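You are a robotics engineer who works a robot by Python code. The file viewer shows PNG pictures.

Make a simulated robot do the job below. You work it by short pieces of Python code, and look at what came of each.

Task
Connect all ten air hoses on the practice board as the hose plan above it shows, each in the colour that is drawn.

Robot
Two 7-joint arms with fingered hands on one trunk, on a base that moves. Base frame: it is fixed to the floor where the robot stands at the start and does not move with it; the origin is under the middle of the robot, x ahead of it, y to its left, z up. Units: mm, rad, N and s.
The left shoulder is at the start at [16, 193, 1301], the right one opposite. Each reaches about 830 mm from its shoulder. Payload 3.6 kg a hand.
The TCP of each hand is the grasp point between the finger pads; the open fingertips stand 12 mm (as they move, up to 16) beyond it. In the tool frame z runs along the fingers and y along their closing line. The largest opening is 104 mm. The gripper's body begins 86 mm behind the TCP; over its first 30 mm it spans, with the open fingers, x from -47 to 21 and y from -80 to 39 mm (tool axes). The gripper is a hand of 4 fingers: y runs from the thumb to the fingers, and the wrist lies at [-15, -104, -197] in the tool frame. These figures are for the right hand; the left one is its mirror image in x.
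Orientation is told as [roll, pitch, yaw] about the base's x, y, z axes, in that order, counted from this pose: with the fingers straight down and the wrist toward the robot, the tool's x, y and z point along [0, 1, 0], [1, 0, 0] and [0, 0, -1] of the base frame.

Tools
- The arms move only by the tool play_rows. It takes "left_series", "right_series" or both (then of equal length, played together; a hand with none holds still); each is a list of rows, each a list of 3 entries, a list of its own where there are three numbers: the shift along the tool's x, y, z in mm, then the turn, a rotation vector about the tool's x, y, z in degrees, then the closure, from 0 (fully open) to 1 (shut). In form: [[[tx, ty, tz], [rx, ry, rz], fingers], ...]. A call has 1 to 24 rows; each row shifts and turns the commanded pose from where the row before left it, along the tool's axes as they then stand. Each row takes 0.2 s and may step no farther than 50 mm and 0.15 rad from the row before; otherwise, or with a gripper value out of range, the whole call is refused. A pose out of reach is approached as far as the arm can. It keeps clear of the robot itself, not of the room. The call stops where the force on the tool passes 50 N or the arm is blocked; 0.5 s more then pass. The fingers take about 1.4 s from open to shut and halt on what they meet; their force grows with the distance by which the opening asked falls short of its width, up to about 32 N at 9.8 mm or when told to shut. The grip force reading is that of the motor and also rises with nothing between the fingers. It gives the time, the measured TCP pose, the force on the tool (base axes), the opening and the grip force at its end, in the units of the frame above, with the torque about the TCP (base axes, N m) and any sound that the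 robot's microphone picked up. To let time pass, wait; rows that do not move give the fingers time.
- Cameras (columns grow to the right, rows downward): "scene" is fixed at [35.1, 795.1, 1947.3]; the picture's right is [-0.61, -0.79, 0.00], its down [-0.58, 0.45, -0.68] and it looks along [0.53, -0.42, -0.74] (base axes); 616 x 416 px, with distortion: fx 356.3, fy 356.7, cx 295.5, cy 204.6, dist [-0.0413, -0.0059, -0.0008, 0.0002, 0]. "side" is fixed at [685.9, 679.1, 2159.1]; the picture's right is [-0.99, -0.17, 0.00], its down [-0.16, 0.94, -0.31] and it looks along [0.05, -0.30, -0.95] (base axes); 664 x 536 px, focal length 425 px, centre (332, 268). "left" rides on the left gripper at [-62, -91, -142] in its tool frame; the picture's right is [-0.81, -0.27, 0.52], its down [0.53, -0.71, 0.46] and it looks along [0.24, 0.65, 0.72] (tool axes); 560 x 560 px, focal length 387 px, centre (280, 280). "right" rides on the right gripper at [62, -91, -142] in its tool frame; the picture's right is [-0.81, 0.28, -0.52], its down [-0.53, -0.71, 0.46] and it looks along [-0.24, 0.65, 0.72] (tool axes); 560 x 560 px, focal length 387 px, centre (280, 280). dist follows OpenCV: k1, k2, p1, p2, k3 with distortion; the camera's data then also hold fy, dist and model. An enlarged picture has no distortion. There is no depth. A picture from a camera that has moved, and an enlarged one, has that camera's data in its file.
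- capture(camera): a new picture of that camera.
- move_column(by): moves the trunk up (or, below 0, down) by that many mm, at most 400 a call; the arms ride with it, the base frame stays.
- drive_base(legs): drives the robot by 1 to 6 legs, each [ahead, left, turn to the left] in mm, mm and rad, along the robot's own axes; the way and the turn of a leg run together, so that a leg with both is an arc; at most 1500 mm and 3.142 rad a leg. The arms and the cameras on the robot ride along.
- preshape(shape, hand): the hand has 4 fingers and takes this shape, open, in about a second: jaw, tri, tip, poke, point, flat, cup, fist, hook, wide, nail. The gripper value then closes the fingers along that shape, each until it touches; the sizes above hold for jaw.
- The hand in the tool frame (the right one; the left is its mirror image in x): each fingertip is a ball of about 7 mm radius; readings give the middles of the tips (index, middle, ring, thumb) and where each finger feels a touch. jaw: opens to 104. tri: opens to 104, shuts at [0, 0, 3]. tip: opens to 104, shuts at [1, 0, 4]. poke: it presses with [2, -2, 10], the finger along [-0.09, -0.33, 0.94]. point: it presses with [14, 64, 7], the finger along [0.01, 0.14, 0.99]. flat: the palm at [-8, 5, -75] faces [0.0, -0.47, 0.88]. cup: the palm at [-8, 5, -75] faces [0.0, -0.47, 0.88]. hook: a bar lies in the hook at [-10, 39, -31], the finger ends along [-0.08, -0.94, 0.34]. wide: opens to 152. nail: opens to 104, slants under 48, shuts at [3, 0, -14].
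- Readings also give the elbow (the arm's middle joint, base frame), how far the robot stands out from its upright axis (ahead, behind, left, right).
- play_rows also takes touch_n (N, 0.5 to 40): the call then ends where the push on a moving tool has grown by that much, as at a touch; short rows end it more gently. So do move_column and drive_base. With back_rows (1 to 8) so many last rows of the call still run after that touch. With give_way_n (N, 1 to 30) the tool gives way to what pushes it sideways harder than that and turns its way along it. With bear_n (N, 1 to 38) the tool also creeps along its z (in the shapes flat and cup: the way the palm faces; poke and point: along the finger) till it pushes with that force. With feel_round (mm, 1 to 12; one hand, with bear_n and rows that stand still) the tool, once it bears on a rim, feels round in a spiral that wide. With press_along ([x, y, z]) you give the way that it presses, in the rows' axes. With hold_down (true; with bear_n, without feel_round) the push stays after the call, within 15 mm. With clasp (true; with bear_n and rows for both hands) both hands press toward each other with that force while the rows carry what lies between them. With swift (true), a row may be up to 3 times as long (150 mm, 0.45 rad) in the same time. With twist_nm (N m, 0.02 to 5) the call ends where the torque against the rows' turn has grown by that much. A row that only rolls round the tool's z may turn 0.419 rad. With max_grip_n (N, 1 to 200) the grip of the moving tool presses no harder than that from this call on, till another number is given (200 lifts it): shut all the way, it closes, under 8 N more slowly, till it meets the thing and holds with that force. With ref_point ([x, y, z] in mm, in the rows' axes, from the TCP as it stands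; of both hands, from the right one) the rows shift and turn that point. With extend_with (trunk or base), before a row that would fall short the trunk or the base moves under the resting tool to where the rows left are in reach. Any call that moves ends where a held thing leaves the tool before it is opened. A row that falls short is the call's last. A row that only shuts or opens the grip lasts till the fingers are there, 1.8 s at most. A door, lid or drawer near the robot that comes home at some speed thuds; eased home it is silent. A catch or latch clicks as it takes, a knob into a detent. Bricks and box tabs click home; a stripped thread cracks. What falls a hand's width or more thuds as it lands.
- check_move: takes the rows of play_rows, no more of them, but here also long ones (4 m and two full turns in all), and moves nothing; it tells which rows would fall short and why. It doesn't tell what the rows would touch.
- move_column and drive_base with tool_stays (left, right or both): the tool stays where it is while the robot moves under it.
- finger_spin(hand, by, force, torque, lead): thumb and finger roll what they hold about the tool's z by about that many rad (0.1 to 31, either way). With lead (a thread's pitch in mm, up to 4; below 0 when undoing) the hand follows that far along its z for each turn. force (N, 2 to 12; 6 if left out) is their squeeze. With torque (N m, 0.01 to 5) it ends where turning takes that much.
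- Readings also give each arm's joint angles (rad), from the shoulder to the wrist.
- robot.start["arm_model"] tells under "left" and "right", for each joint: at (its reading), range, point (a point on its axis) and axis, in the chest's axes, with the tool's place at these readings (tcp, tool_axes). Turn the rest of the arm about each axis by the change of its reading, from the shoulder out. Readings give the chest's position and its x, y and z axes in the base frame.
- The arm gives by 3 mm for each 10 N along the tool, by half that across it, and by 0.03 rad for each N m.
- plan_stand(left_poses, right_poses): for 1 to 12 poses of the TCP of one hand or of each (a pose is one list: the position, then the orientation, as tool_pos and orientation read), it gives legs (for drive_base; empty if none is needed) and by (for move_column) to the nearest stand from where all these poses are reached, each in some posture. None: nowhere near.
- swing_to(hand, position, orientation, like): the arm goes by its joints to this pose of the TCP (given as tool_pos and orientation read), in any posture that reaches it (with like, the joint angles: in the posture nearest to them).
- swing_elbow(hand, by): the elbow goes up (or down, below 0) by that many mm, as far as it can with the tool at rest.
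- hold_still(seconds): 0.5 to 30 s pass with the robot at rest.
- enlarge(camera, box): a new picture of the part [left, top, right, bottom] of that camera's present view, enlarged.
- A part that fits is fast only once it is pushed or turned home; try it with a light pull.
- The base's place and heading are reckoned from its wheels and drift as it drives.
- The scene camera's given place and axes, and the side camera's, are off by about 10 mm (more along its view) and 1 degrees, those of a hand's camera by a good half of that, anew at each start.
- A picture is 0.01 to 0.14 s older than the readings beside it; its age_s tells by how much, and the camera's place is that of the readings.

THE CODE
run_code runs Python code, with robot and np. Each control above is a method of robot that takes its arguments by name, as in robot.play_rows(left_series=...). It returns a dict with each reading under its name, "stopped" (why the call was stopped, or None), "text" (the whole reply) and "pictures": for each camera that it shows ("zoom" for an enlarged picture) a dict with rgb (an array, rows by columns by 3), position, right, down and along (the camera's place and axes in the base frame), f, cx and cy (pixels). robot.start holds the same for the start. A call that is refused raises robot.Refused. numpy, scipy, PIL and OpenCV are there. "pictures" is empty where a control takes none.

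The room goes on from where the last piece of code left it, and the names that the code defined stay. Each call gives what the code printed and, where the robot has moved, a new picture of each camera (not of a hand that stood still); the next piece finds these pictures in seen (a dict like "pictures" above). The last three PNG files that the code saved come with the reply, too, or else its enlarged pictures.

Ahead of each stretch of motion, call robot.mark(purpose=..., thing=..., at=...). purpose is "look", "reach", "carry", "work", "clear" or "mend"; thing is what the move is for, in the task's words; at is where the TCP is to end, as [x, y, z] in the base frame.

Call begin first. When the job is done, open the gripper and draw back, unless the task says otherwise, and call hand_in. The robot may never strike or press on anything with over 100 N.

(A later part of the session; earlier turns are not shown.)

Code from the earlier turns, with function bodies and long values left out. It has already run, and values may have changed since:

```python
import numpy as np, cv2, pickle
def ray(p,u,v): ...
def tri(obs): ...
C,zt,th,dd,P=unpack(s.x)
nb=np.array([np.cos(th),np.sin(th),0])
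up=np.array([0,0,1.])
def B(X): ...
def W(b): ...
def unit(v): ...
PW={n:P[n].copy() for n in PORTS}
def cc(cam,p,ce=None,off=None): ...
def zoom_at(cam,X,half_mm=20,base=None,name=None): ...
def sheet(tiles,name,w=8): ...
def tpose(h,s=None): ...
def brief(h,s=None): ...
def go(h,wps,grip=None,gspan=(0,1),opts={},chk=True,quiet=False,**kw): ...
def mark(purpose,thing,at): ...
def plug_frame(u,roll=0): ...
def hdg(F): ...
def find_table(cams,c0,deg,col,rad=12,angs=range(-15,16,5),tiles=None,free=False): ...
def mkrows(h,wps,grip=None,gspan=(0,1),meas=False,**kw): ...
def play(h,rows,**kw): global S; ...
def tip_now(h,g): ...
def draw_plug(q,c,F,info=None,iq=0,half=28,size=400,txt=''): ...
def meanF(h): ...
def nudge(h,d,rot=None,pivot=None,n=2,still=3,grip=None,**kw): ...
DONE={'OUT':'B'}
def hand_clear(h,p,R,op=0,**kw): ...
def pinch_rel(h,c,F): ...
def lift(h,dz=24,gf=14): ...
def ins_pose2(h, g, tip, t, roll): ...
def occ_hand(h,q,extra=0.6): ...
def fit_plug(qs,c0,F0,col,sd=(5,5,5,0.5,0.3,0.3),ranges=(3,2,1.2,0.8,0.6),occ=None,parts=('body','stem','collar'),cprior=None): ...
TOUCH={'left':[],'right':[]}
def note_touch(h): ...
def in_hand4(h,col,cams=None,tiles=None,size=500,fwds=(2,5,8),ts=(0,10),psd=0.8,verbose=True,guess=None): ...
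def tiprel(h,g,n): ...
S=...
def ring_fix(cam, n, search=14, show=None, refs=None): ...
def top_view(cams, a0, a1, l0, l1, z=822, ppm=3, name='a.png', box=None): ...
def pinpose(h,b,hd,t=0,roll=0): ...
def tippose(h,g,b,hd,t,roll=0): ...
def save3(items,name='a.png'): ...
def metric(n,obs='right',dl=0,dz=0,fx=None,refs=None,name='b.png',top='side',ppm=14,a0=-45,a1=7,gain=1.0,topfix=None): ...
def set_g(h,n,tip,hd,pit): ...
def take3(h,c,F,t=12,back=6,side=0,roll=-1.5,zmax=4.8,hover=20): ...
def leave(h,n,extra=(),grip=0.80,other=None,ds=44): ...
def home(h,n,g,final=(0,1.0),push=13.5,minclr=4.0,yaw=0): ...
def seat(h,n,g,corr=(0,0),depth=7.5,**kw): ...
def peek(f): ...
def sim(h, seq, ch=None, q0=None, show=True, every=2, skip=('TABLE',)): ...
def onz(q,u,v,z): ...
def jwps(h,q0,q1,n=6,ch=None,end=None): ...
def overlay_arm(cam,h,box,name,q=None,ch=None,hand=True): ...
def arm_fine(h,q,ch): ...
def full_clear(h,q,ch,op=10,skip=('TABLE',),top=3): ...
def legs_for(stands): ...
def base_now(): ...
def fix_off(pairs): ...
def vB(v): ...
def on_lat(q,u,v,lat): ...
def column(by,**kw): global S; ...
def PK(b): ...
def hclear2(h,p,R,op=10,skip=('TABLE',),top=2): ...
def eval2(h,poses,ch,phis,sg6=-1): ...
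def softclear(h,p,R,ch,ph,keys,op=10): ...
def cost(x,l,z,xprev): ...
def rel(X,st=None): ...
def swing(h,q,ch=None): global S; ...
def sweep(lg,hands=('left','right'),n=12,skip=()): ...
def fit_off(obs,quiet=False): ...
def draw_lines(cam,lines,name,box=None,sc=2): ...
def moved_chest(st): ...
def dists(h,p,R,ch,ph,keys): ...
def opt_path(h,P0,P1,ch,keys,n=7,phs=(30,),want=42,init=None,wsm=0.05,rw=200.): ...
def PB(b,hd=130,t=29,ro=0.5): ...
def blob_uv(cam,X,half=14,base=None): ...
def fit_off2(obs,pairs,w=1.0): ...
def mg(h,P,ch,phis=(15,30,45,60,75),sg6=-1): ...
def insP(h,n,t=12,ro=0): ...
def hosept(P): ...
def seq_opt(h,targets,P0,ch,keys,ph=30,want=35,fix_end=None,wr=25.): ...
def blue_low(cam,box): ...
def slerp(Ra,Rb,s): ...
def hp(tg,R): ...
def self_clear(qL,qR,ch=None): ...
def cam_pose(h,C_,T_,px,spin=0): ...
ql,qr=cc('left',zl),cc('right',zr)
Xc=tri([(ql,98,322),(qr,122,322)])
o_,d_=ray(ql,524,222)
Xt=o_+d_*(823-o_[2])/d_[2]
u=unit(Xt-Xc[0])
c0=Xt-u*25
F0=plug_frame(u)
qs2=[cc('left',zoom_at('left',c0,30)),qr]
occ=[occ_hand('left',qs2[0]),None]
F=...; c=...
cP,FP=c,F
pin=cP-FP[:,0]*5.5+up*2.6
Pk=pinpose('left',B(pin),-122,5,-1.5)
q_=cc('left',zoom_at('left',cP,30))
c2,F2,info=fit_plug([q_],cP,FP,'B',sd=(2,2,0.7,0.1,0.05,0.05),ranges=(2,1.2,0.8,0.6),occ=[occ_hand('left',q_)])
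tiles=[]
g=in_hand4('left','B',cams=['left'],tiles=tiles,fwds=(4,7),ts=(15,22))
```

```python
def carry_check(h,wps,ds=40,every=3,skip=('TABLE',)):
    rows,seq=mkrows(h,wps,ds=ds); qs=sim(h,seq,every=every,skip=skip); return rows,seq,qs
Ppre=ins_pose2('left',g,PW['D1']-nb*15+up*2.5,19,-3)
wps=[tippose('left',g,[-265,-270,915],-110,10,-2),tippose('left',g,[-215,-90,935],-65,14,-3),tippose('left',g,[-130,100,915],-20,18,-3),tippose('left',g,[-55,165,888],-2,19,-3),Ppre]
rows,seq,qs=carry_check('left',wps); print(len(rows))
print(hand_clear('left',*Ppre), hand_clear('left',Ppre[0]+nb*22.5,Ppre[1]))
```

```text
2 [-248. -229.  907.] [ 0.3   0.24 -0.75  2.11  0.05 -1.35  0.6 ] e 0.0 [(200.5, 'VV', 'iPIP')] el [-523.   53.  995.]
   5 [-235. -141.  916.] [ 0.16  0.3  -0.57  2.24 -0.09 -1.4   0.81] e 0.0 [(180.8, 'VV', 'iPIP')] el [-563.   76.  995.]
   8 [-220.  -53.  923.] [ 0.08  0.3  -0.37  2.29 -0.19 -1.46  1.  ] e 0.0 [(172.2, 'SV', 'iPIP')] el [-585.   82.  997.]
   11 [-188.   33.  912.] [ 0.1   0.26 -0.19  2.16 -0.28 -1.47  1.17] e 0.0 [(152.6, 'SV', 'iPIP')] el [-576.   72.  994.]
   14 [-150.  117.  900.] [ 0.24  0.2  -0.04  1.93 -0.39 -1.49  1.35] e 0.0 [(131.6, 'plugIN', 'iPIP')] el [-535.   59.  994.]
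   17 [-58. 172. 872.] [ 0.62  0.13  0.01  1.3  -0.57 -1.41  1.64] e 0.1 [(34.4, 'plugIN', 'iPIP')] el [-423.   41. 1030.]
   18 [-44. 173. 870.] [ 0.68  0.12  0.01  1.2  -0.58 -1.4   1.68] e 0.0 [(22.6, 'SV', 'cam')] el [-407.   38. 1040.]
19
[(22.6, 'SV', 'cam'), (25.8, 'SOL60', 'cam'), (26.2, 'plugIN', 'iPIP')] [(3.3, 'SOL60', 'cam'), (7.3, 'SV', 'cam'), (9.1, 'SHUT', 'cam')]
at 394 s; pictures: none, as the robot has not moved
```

```python
go('left',wps,ds=40); print(S.get('left_touch'))
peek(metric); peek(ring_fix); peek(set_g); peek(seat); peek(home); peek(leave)
TOUCH['left']=[];note_touch('left')
tiles=[]; g=in_hand4('left','B',cams=['left'],tiles=tiles,fwds=(4,7),ts=(10,18)); sheet(tiles,'a.png',w=2); print(tiprel('left',g,'D1'))
r=metric('D1',obs='right',refs=['D2','D3'],name='b.png',ppm=18); print(r)
```

```text
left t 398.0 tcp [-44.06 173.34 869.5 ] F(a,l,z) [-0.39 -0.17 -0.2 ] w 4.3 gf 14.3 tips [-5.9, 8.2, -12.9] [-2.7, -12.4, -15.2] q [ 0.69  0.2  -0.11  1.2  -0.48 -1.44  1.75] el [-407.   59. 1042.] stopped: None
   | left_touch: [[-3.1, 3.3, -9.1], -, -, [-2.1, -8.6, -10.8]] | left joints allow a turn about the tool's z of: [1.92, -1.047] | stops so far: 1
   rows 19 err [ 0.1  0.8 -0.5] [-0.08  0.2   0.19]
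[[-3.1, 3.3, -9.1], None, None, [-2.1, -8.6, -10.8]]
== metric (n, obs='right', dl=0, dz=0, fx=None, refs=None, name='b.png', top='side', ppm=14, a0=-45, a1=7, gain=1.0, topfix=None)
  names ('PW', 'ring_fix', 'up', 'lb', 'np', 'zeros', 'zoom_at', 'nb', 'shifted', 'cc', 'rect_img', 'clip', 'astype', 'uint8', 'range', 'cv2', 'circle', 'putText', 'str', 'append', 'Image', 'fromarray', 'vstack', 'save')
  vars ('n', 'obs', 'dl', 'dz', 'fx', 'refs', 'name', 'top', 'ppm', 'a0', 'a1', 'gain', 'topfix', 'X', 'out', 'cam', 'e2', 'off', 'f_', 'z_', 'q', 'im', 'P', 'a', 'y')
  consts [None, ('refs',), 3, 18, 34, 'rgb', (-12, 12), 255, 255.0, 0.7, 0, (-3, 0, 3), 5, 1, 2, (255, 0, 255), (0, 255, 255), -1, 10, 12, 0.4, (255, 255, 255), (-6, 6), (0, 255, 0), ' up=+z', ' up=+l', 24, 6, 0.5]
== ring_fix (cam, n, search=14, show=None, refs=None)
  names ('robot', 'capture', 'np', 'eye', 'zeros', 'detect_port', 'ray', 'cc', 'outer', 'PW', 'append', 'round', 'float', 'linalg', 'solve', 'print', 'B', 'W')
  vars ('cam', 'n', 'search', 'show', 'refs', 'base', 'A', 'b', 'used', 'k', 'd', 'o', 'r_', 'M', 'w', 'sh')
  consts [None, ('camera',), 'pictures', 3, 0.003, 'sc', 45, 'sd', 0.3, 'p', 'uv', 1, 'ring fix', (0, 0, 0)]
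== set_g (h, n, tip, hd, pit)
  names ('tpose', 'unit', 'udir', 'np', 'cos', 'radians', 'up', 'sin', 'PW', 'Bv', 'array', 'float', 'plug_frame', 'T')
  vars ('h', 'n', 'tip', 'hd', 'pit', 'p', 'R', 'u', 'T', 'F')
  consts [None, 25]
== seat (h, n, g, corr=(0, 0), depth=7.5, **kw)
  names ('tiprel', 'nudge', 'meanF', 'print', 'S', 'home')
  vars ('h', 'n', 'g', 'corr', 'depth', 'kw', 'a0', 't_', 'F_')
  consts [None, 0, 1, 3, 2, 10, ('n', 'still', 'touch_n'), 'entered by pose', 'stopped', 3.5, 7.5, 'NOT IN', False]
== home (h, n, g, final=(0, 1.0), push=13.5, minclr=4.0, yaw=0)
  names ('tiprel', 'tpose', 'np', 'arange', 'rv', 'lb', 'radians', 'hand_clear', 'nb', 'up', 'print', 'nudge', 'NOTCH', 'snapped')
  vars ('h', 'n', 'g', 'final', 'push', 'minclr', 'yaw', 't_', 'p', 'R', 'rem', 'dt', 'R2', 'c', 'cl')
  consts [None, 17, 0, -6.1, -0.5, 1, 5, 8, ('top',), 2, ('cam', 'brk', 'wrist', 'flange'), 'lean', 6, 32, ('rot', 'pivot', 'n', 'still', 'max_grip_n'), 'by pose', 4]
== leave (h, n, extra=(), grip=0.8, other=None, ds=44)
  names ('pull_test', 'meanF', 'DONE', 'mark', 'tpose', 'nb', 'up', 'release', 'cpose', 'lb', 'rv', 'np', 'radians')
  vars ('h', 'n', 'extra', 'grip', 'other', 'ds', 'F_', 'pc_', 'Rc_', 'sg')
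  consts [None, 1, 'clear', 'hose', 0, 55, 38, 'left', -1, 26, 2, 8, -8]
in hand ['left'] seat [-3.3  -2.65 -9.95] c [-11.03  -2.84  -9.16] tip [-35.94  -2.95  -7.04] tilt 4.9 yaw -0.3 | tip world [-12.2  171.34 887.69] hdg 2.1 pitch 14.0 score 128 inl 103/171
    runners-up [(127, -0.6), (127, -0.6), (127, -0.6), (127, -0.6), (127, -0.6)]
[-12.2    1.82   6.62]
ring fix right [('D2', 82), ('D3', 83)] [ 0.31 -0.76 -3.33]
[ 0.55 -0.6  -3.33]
at 398 s; pictures: scene, left, side, a.png, b.png
```

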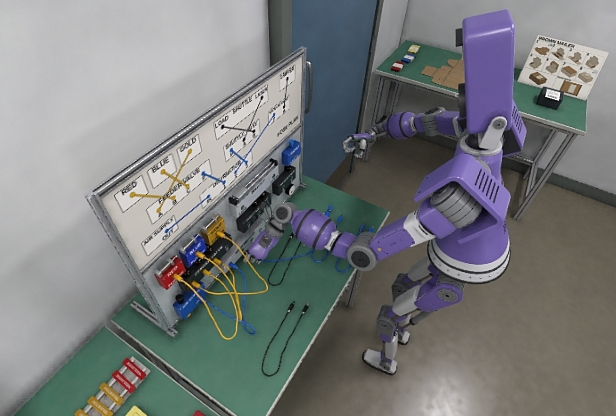

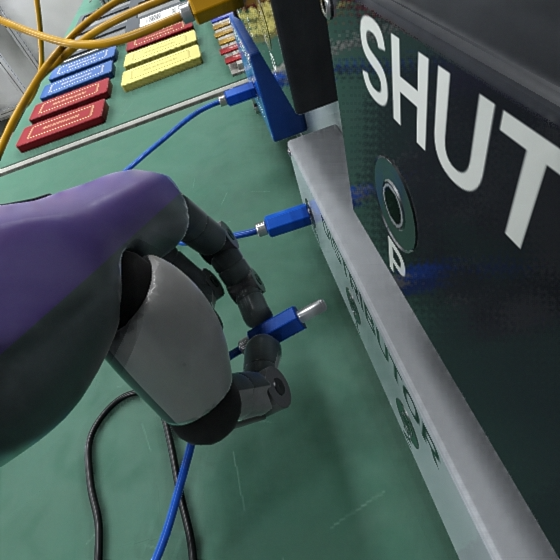

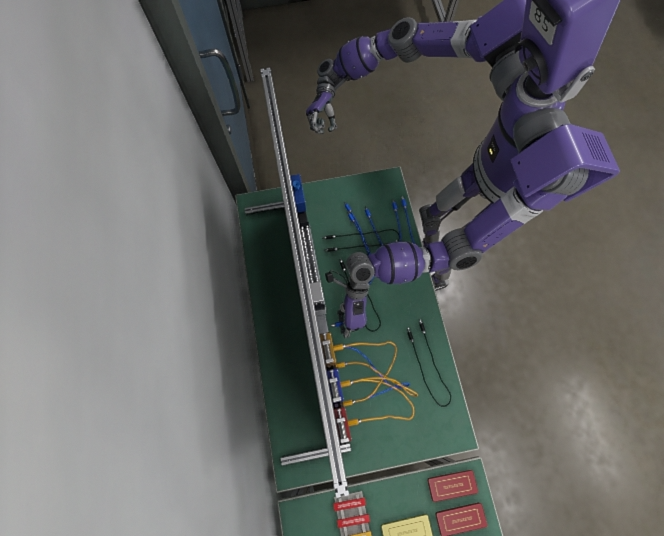

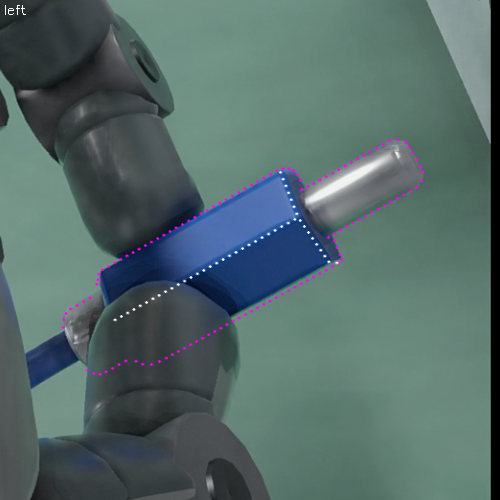

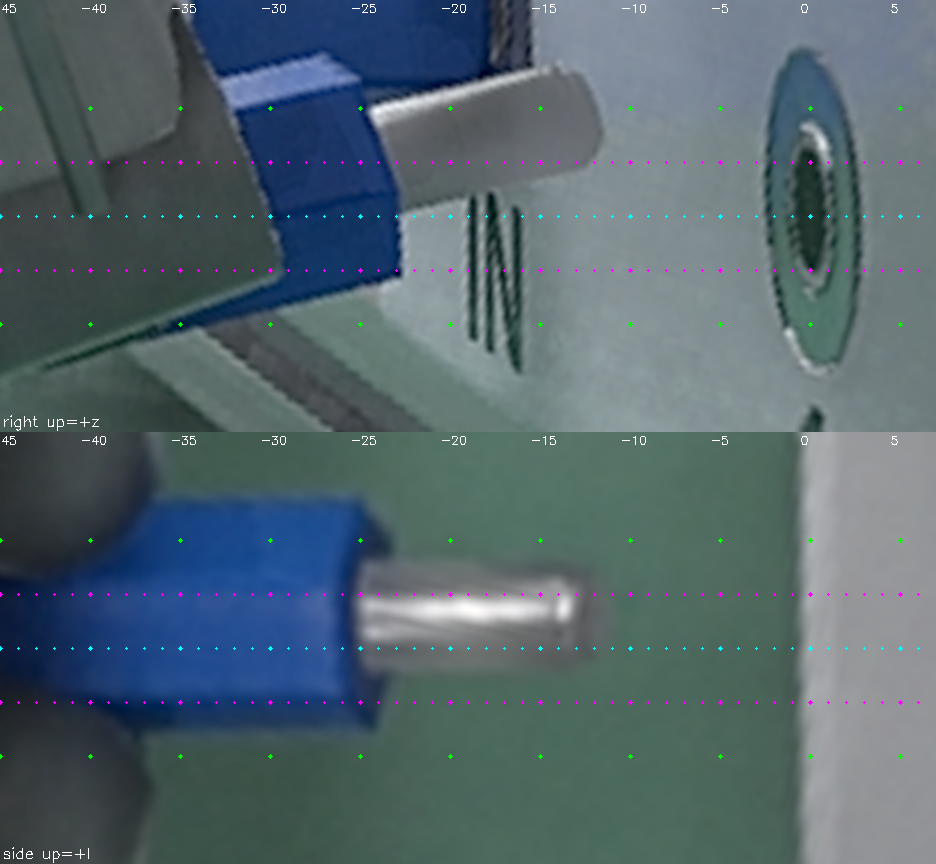

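```python
g=set_g('left','D1',[-11.5,1.7,5.8],0.5,14)
mark('work','blue hose into DISTRIBUTOR 1',PW['D1']-nb*20)
nudge('left',[10,-1.7,-5.8],n=3,still=2)
print(tiprel('left',g,'D1'))
r=metric('D1',obs='right',refs=['D2','D3'],name='b.png',ppm=18)
```

```text
moved [11.42 -1.54 -3.8 ] F [0.12 0.26 0.04] gf 13.9 w 4.5 tips [-4.3, 8.1, -14.0] [-4.6, -12.9, -14.7]  []
[-0.09  0.09  2.  ]
ring fix right [('D2', 80), ('D3', 83)] [ 0.21 -0.73 -3.22]
at 399 s; pictures: scene, left, side, b.png
```

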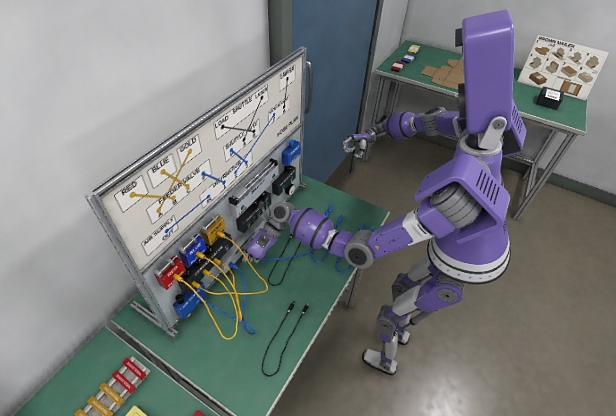

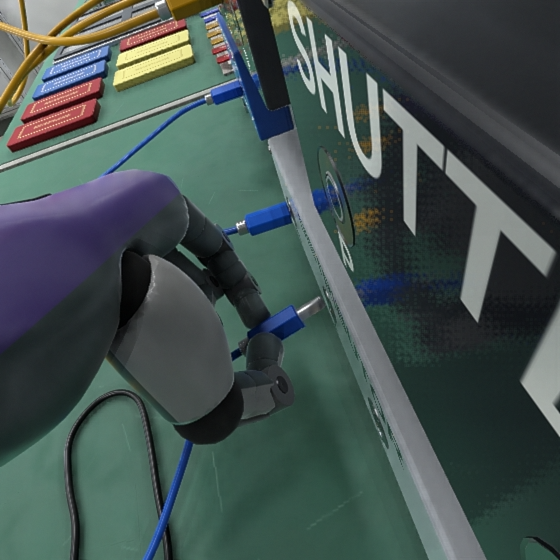

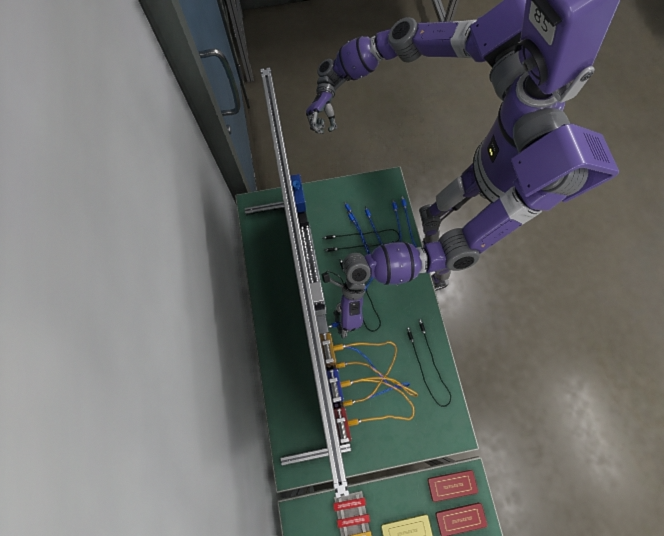

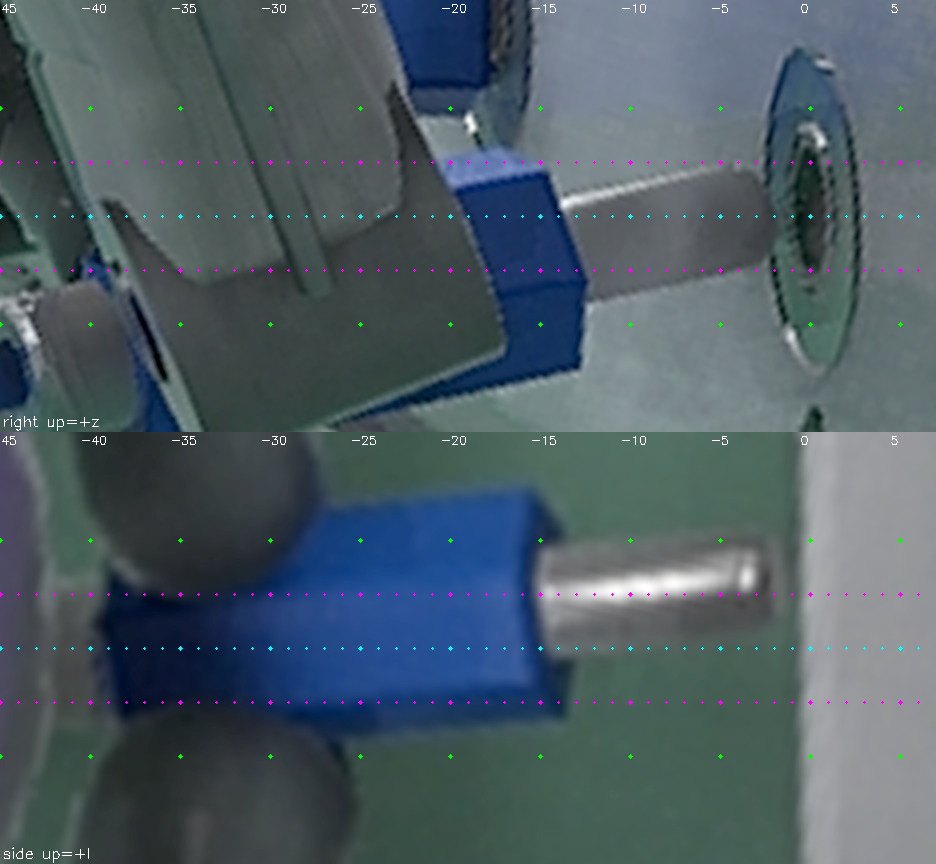

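```python
g=set_g('left','D1',[-1.8,2.8,0.3],7,14)
nudge('left',[0.5,-2.8,-0.1],rot=[0,0,-5],pivot=tip_now('left',g),n=2,still=2)
print(tiprel('left',g,'D1'),hand_clear('left',*tpose('left')))
r=metric('D1',obs='right',refs=['D2','D3'],name='b.png',ppm=18)
```

```text
moved [ 0.42  0.26 -0.2 ] F [ 0.03 -0.09 -0.26] gf 14.0 w 4.6 tips [-4.3, 8.1, -14.0] [-3.7, -12.0, -15.7]  []
[-1.49  0.49  0.2 ] [(15.8, 'plugIN', 'iPIP'), (18.4, 'SV', 'cam'), (22.9, 'SOL60', 'cam')]
ring fix right [('D2', 79), ('D3', 83)] [ 0.18 -0.76 -3.09]
at 400 s; pictures: scene, left, side, b.png
```

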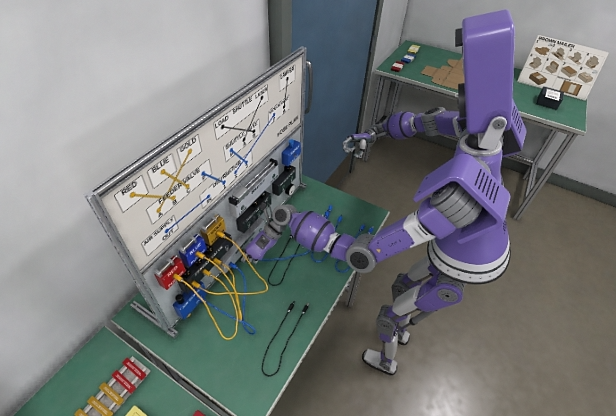

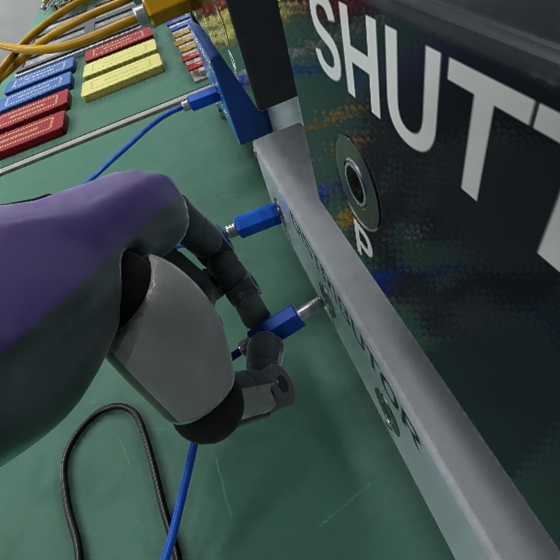

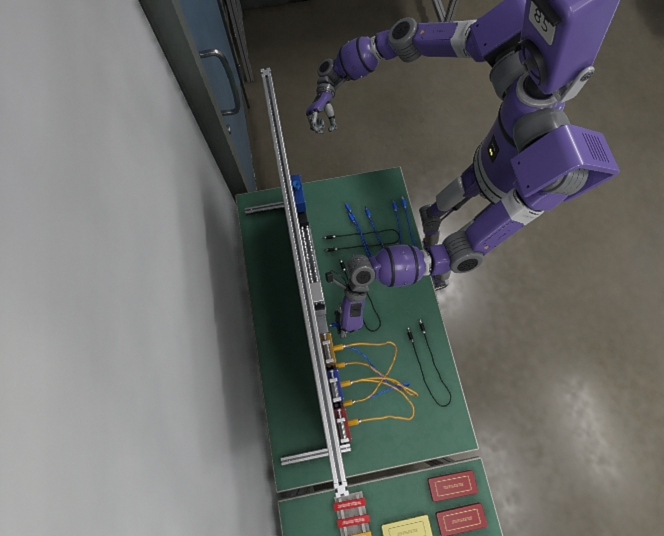

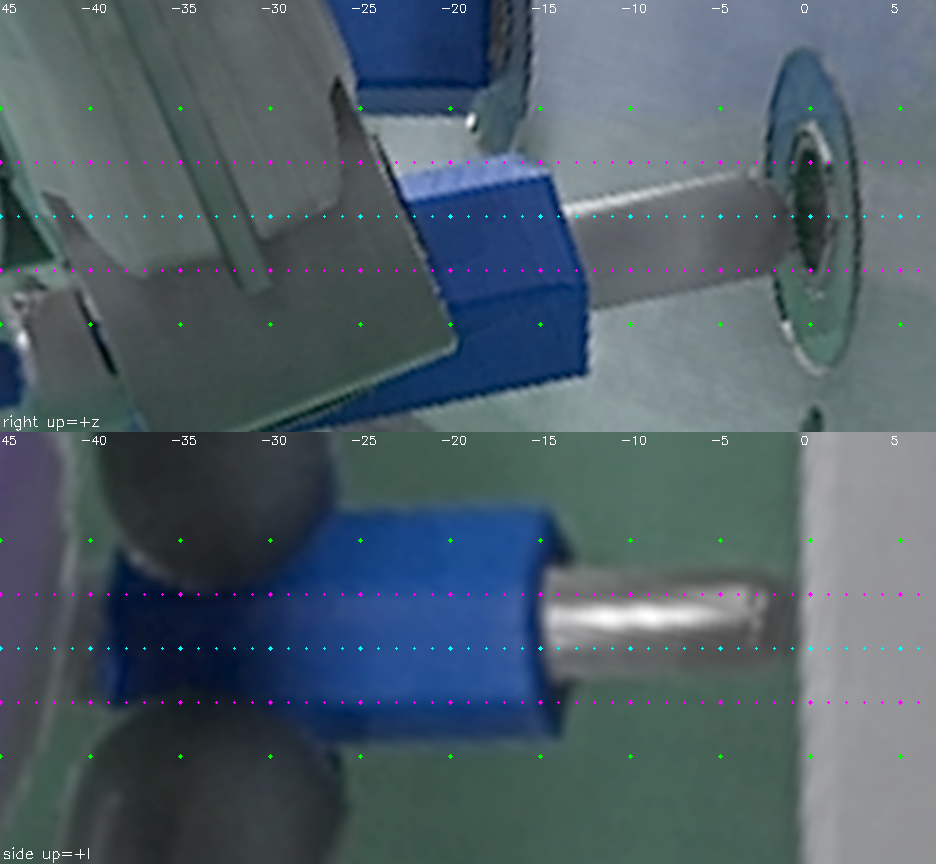

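```python
g=set_g('left','D1',[-1.2,0.6,-0.4],1.5,13)
nudge('left',[5,-0.6,1.3],n=2,still=2,touch_n=8)
F_=meanF('left'); print(tiprel('left',g,'D1'))
if abs(F_[0])<2.5:
    nudge('left',[3.0,0,5.0],n=2,still=2,touch_n=8)
r=metric('D1',obs='right',refs=['D2','D3'],name='b.png',ppm=18)
```

```text
moved [ 2.38 -0.5  -0.4 ] F [-1.19 -0.46  0.14] gf 14.0 w 4.1 tips [-4.6, 7.5, -12.7] [-3.7, -12.0, -15.7]  []
[ 1.18  0.06 -0.8 ]
moved [ 3.32 -0.    4.9 ] F [-3.78  0.79 -2.41] gf 14.1 w 3.8 tips [-4.6, 7.5, -12.7] [-3.0, -11.9, -14.6]  []
ring fix right [('D2', 81), ('D3', 82)] [ 0.13 -0.67 -3.25]
at 402 s; pictures: scene, left, side, b.png
```

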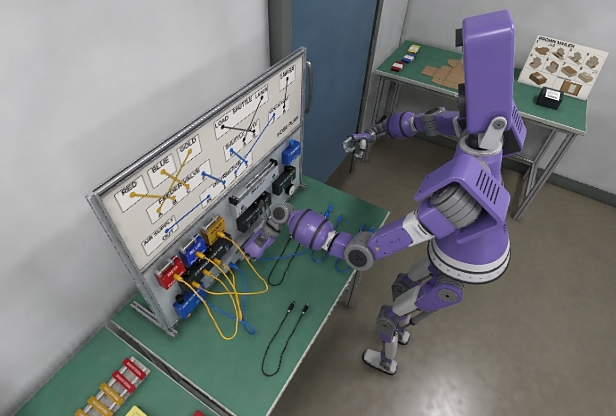

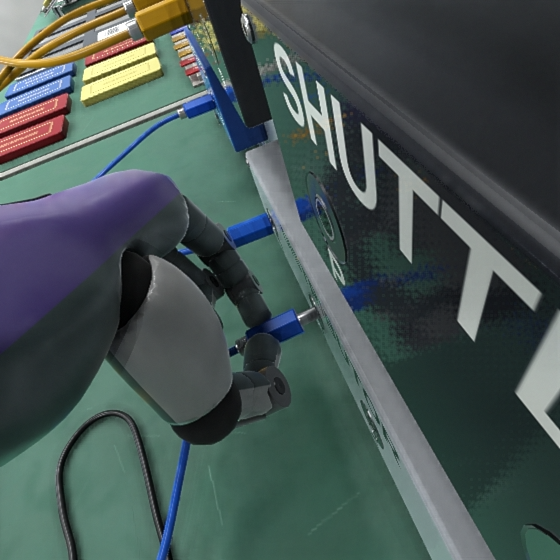

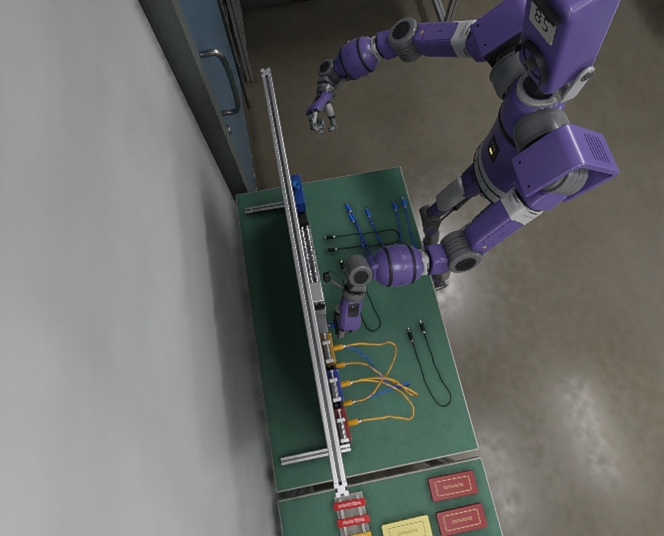

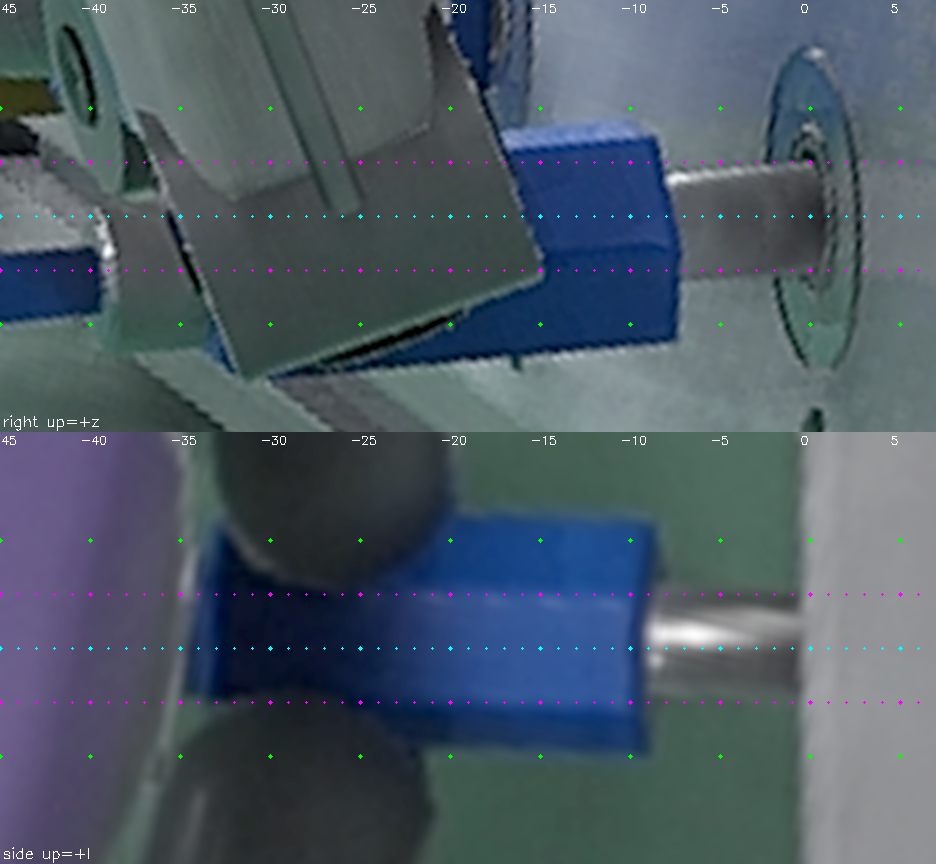

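```python
nudge('left',[2.0,0,2.2],n=1,still=1)
g=set_g('left','D1',[5.5,0,0],0,1.0)
ok=home('left','D1',g,final=(0,0.5)); print(ok,meanF('left'))
r=metric('D1',obs='right',refs=['D2','D3'],name='b.png',ppm=18)
```

```text
moved [2.34 0.49 2.1 ] F [-2.12  0.07 -2.7 ] gf 14.5 w 3.6 tips [-4.6, 7.5, -12.7] [-3.0, -11.9, -14.6]  []
lean -0.5 [(4.2, 'SOL60', 'cam'), (6.4, 'SHUT', 'cam')]
moved [ 7.88 -0.7  -0.4 ] F [-17.4   -2.72   0.33] gf 32.3 w 2.9 tips [-4.6, 7.5, -12.7] [-1.5, -12.6, -14.9]  ['heard: snap']
by pose [13.32 -0.83 -0.23] [(7.7, 'SOL60', 'cam'), (9.6, 'DIST', 'i'), (10.2, 'SHUT', 'cam')]
True [-17.4   -2.72   0.33]
ring fix right [('D2', 80), ('D3', 83)] [-0.07 -0.46 -2.36]
at 404 s; pictures: scene, left, side, b.png
```

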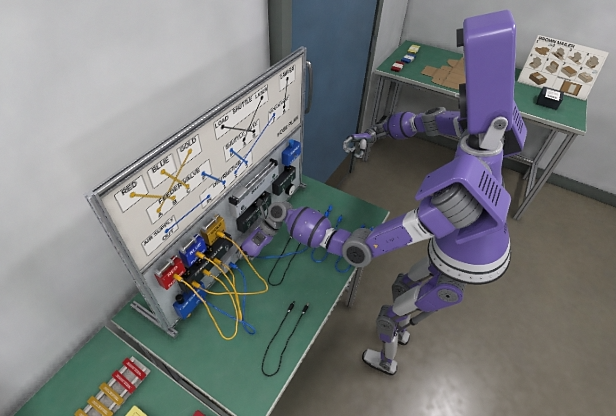

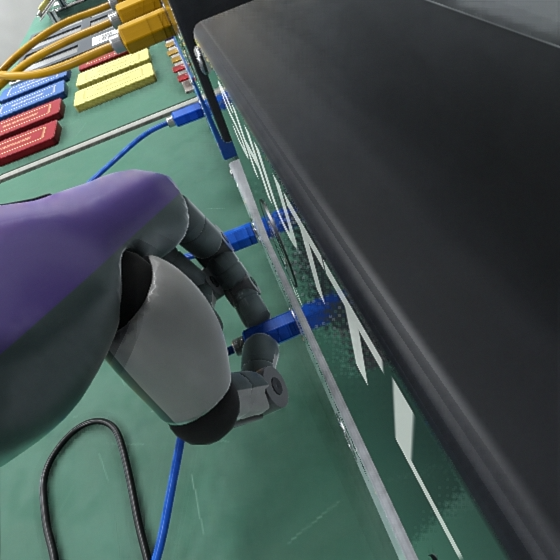

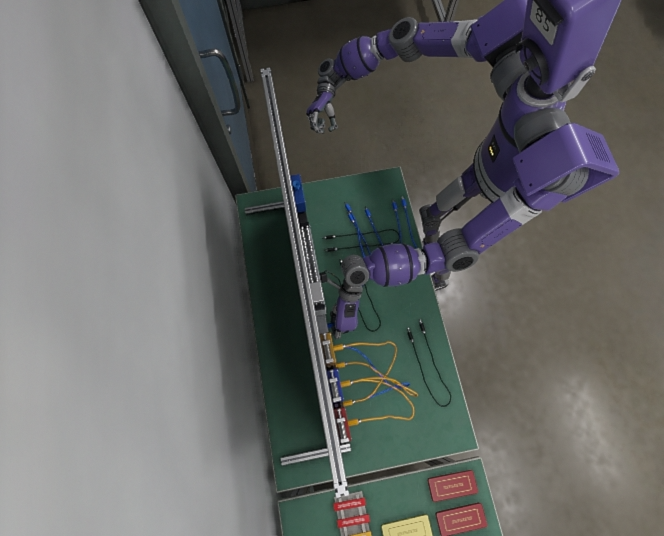

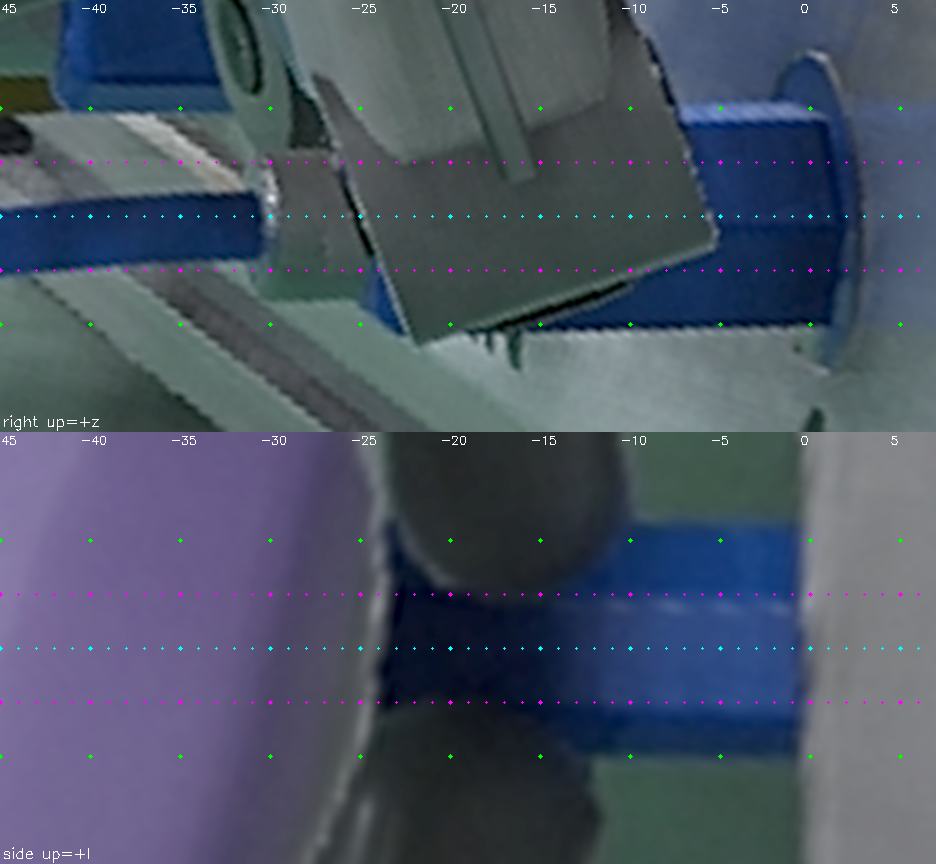

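```python
wp_leave=leave('left','D1'); print(DONE.keys())
top_view(['side'],-380,20,-380,60,ppm=2.6,name='a.png')
save3([('right',W([-150,-190,826]),70)],'b.png')
```

```text
moved [-0.55  1.07  1.8 ] F [ 6.93  0.83 -3.8 ] gf 31.9 w 1.1 tips [-2.5, 8.5, -12.1] [-3.2, -11.3, -14.7]  []
dict_keys(['OUT', 'IN', 'FV_A', 'FV_B', 'FV_C', 'BLUE', 'GOLD', 'RED', 'D1'])
at 407 s; pictures: scene, left, side, a.png, b.png
```

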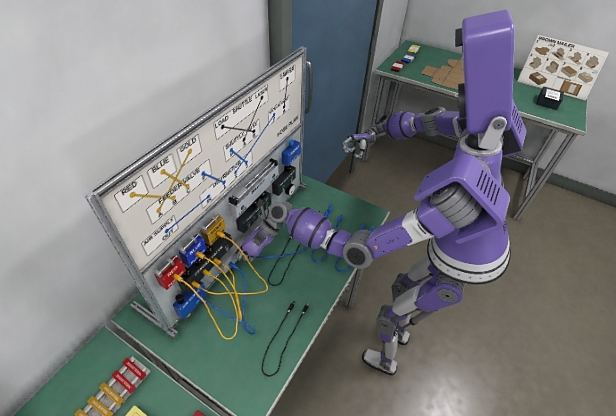

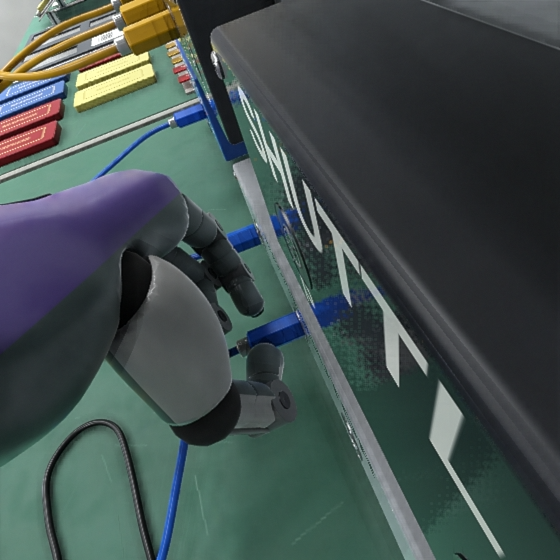

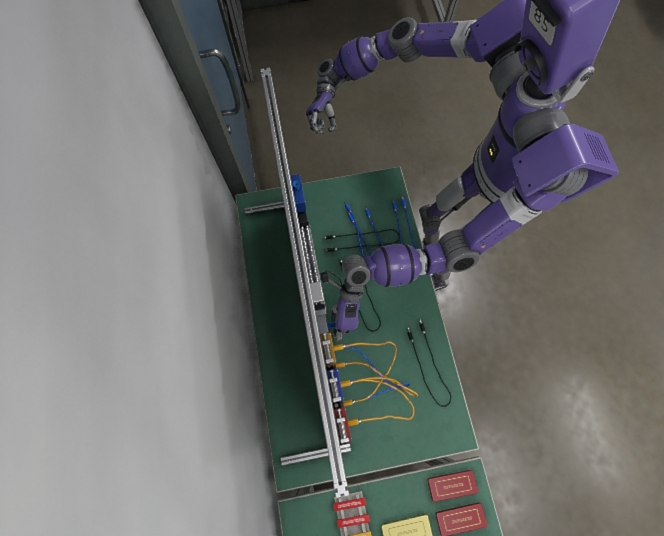

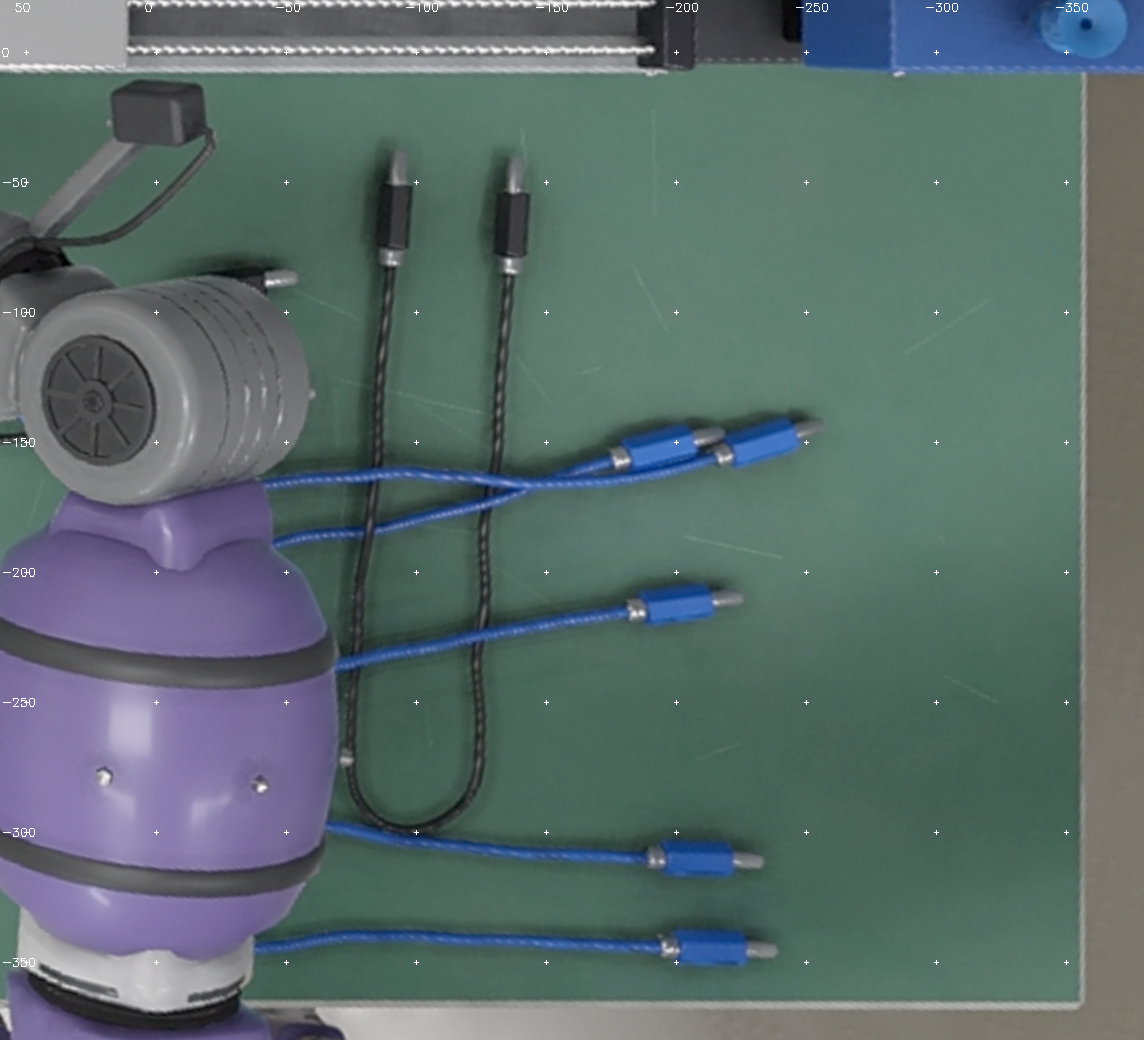

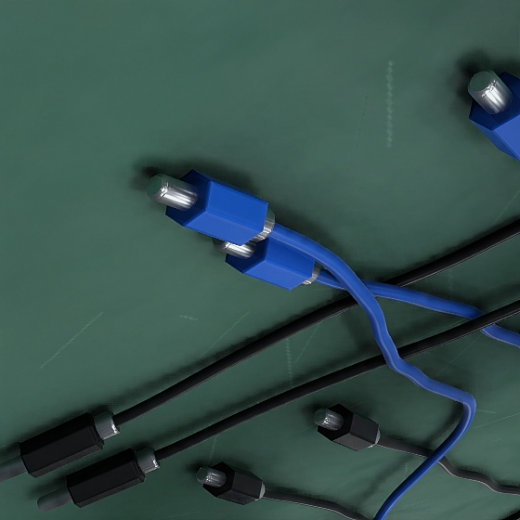

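```python
tiles=[]
cS,FS=find_table(['side'],W([-150,-233,zt]),-73,'B',rad=5,angs=range(-6,7,3),tiles=tiles)
def hover_pose(h,c,F,t=20,back=4,dz=22,roll=-1.5):
    return pinpose(h,B(c-unit(F[:,0]*[1,1,0])*back+up*(2.5+dz)),hdg(F),t,roll)
Ph=hover_pose('left',cS,FS,back=3)
print([B(p).round() for p,R in wp_leave])
wps=list(wp_leave)+[pinpose('left',[-150,20,945],-30,20,-2),pinpose('left',[-160,-190,905],-68,20,-1.5),Ph]
rows,seq,qs=carry_check('left',wps,ds=44)
mark('reach','other plug of the blue hose from DISTRIBUTOR 1',cS)
go('left',wps,grip=0.77)
cL,FL=find_table(['left'],cS,hdg(FS),'B',rad=5,angs=range(-6,7,3),tiles=tiles); sheet(tiles,'a.png',w=2)
```

```text
plug [-149.59 -230.59  825.47] hdg -73.2 pitch -0.0 roll -1 score 0.87 inl 98/117
[array([-44., 170., 875.]), array([-73., 162., 911.])]
   2 [-87. 136. 914.] [ 0.47  0.29 -0.13  1.7  -0.32 -1.53  1.5 ] e 0.0 [(60.9, 'plugD1', 'iDIP')] el [-469.   85. 1018.]
   5 [-142.   28.  928.] [ 0.3   0.25 -0.29  2.03 -0.33 -1.61  1.42] e 0.0 [(116.6, 'SV', 'iPIP')] el [-517.   69.  999.]
   8 [-153.  -87.  910.] [ 0.29  0.21 -0.5   2.02 -0.31 -1.48  1.32] e 0.0 [(115.6, 'VV', 'iPIP')] el [-521.   50.  995.]
   11 [-157. -198.  879.] [ 0.36  0.14 -0.69  1.84 -0.24 -1.3   1.21] e 0.0 [(112.4, 'GAUGE', 'iPIP')] el [-502.   24.  995.]
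   13 [-149. -230.  835.] [ 0.4   0.09 -0.74  1.64 -0.25 -1.13  1.23] e 0.0 [(104.6, 'GAUGE', 'iPIP')] el [-493.    9.  997.]
left t 410.0 tcp [-150.77 -230.42  834.1 ] F(a,l,z) [-0.09 -0.5   0.1 ] w 24.0 gf 0.0 tips [-2.5, 18.9, -13.9] [-2.8, -19.1, -15.4] q [ 0.47  0.17 -0.85  1.64 -0.2  -1.15  1.35] el [-475.   28. 1005.] stopped: None
   | left joints allow a turn about the tool's z of: [6.283, -1.396] | stops so far: 1
   rows 14 err [-1.1 -1.  -1.3] [0.13 0.11 0.08]
plug [-150.61 -230.68  825.47] hdg -74.1 pitch 0.0 roll 1 score 0.51 inl 79/128
at 410 s; pictures: scene, left, side, a.png
```

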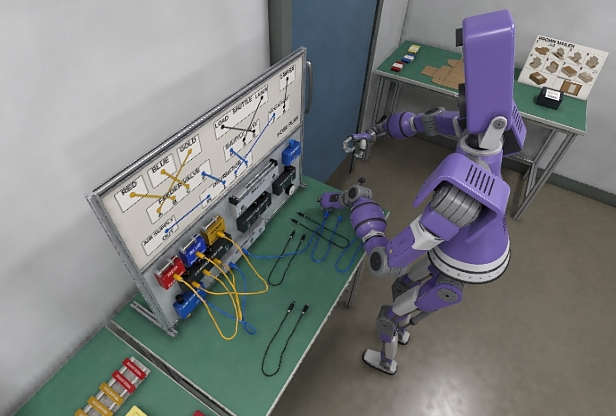

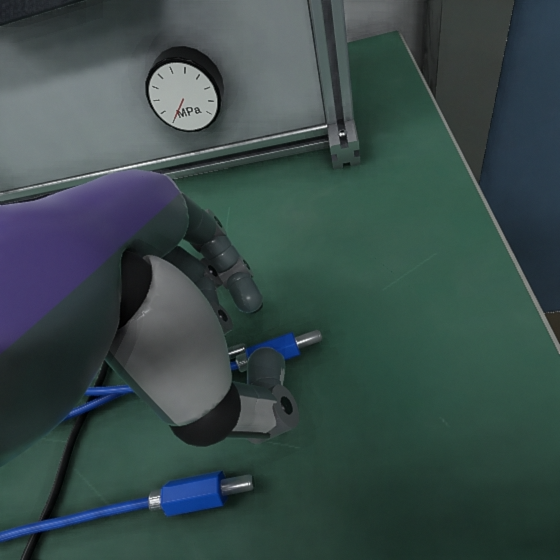

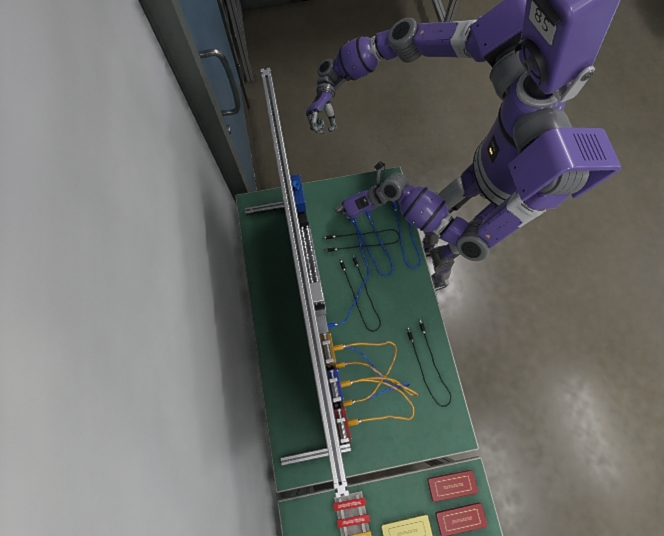

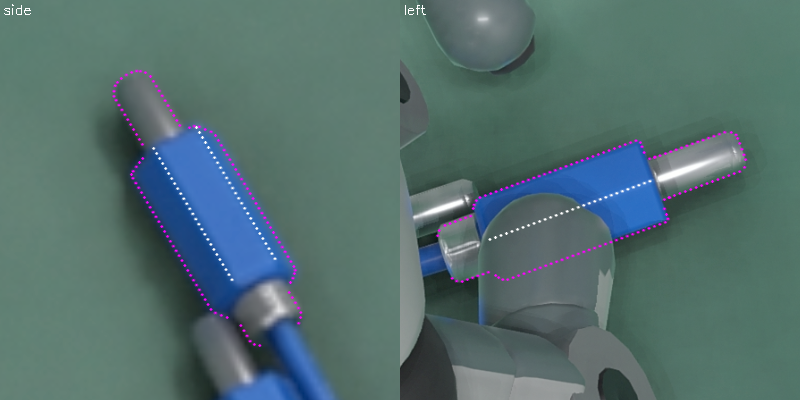

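```python
r=take3('left',cL,FL,t=20,back=3,side=0,roll=-1.5,hover=14); print(r)
if r is not False:
    mark('carry','blue hose to FEEDER VALVE P',PW['FV_P']-nb*25)
    lift('left',24,gf=14); TOUCH['left']=[]; note_touch('left')
    tiles=[]; g=in_hand4('left','B',cams=['left'],tiles=tiles,fwds=(2,5),ts=(12,20)); sheet(tiles,'a.png',w=2)
```

```text
low: pinch rel [-2.6  1.9  5. ] [-0.1, 0.0, -0.6] None
pressed: pinch rel [-2.3  1.7  2.8] [-0.49  0.21  2.65] [None, None, None, [1.4, -22.7, -7.7]]
shut: pinch rel [-3.3  2.2  2.6] w 7.8 gf 5.0 [-3.6, 9.5, -13.4] [-3.0, -13.2, -15.1] [[-2.7, 5.2, -12.9], None, None, [-2.8, -10.0, -12.3]]
True
left t 416.3 tcp [-148.17 -230.36  835.6 ] F(a,l,z) [-0.38  1.22  0.2 ] w 5.6 gf 6.1 tips [-3.9, 8.2, -12.7] [-3.0, -13.2, -15.1] q [ 0.47  0.17 -0.84  1.64 -0.19 -1.14  1.32] el [-474.   27. 1005.] stopped: None
   | left_touch: [[-2.0, 4.2, -11.2], -, -, [-2.7, -7.8, -10.7]] | left joints allow a turn about the tool's z of: [6.283, -1.396] | stops so far: 1
in hand ['left'] seat [ -3.3   -1.8  -10.95] c [ -1.68  -0.92 -11.82] tip [-25.83  -2.58  -5.58] tilt 14.5 yaw -3.8 | tip world [-144.88 -252.63  849.69] hdg -78.0 pitch 5.6 score 131 inl 108/169
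    runners-up [(122, 0.1), (105, -0.8), (98, -2.4), (91, -4.3), (89, -0.0)]
at 416 s; pictures: scene, left, side, a.png
```

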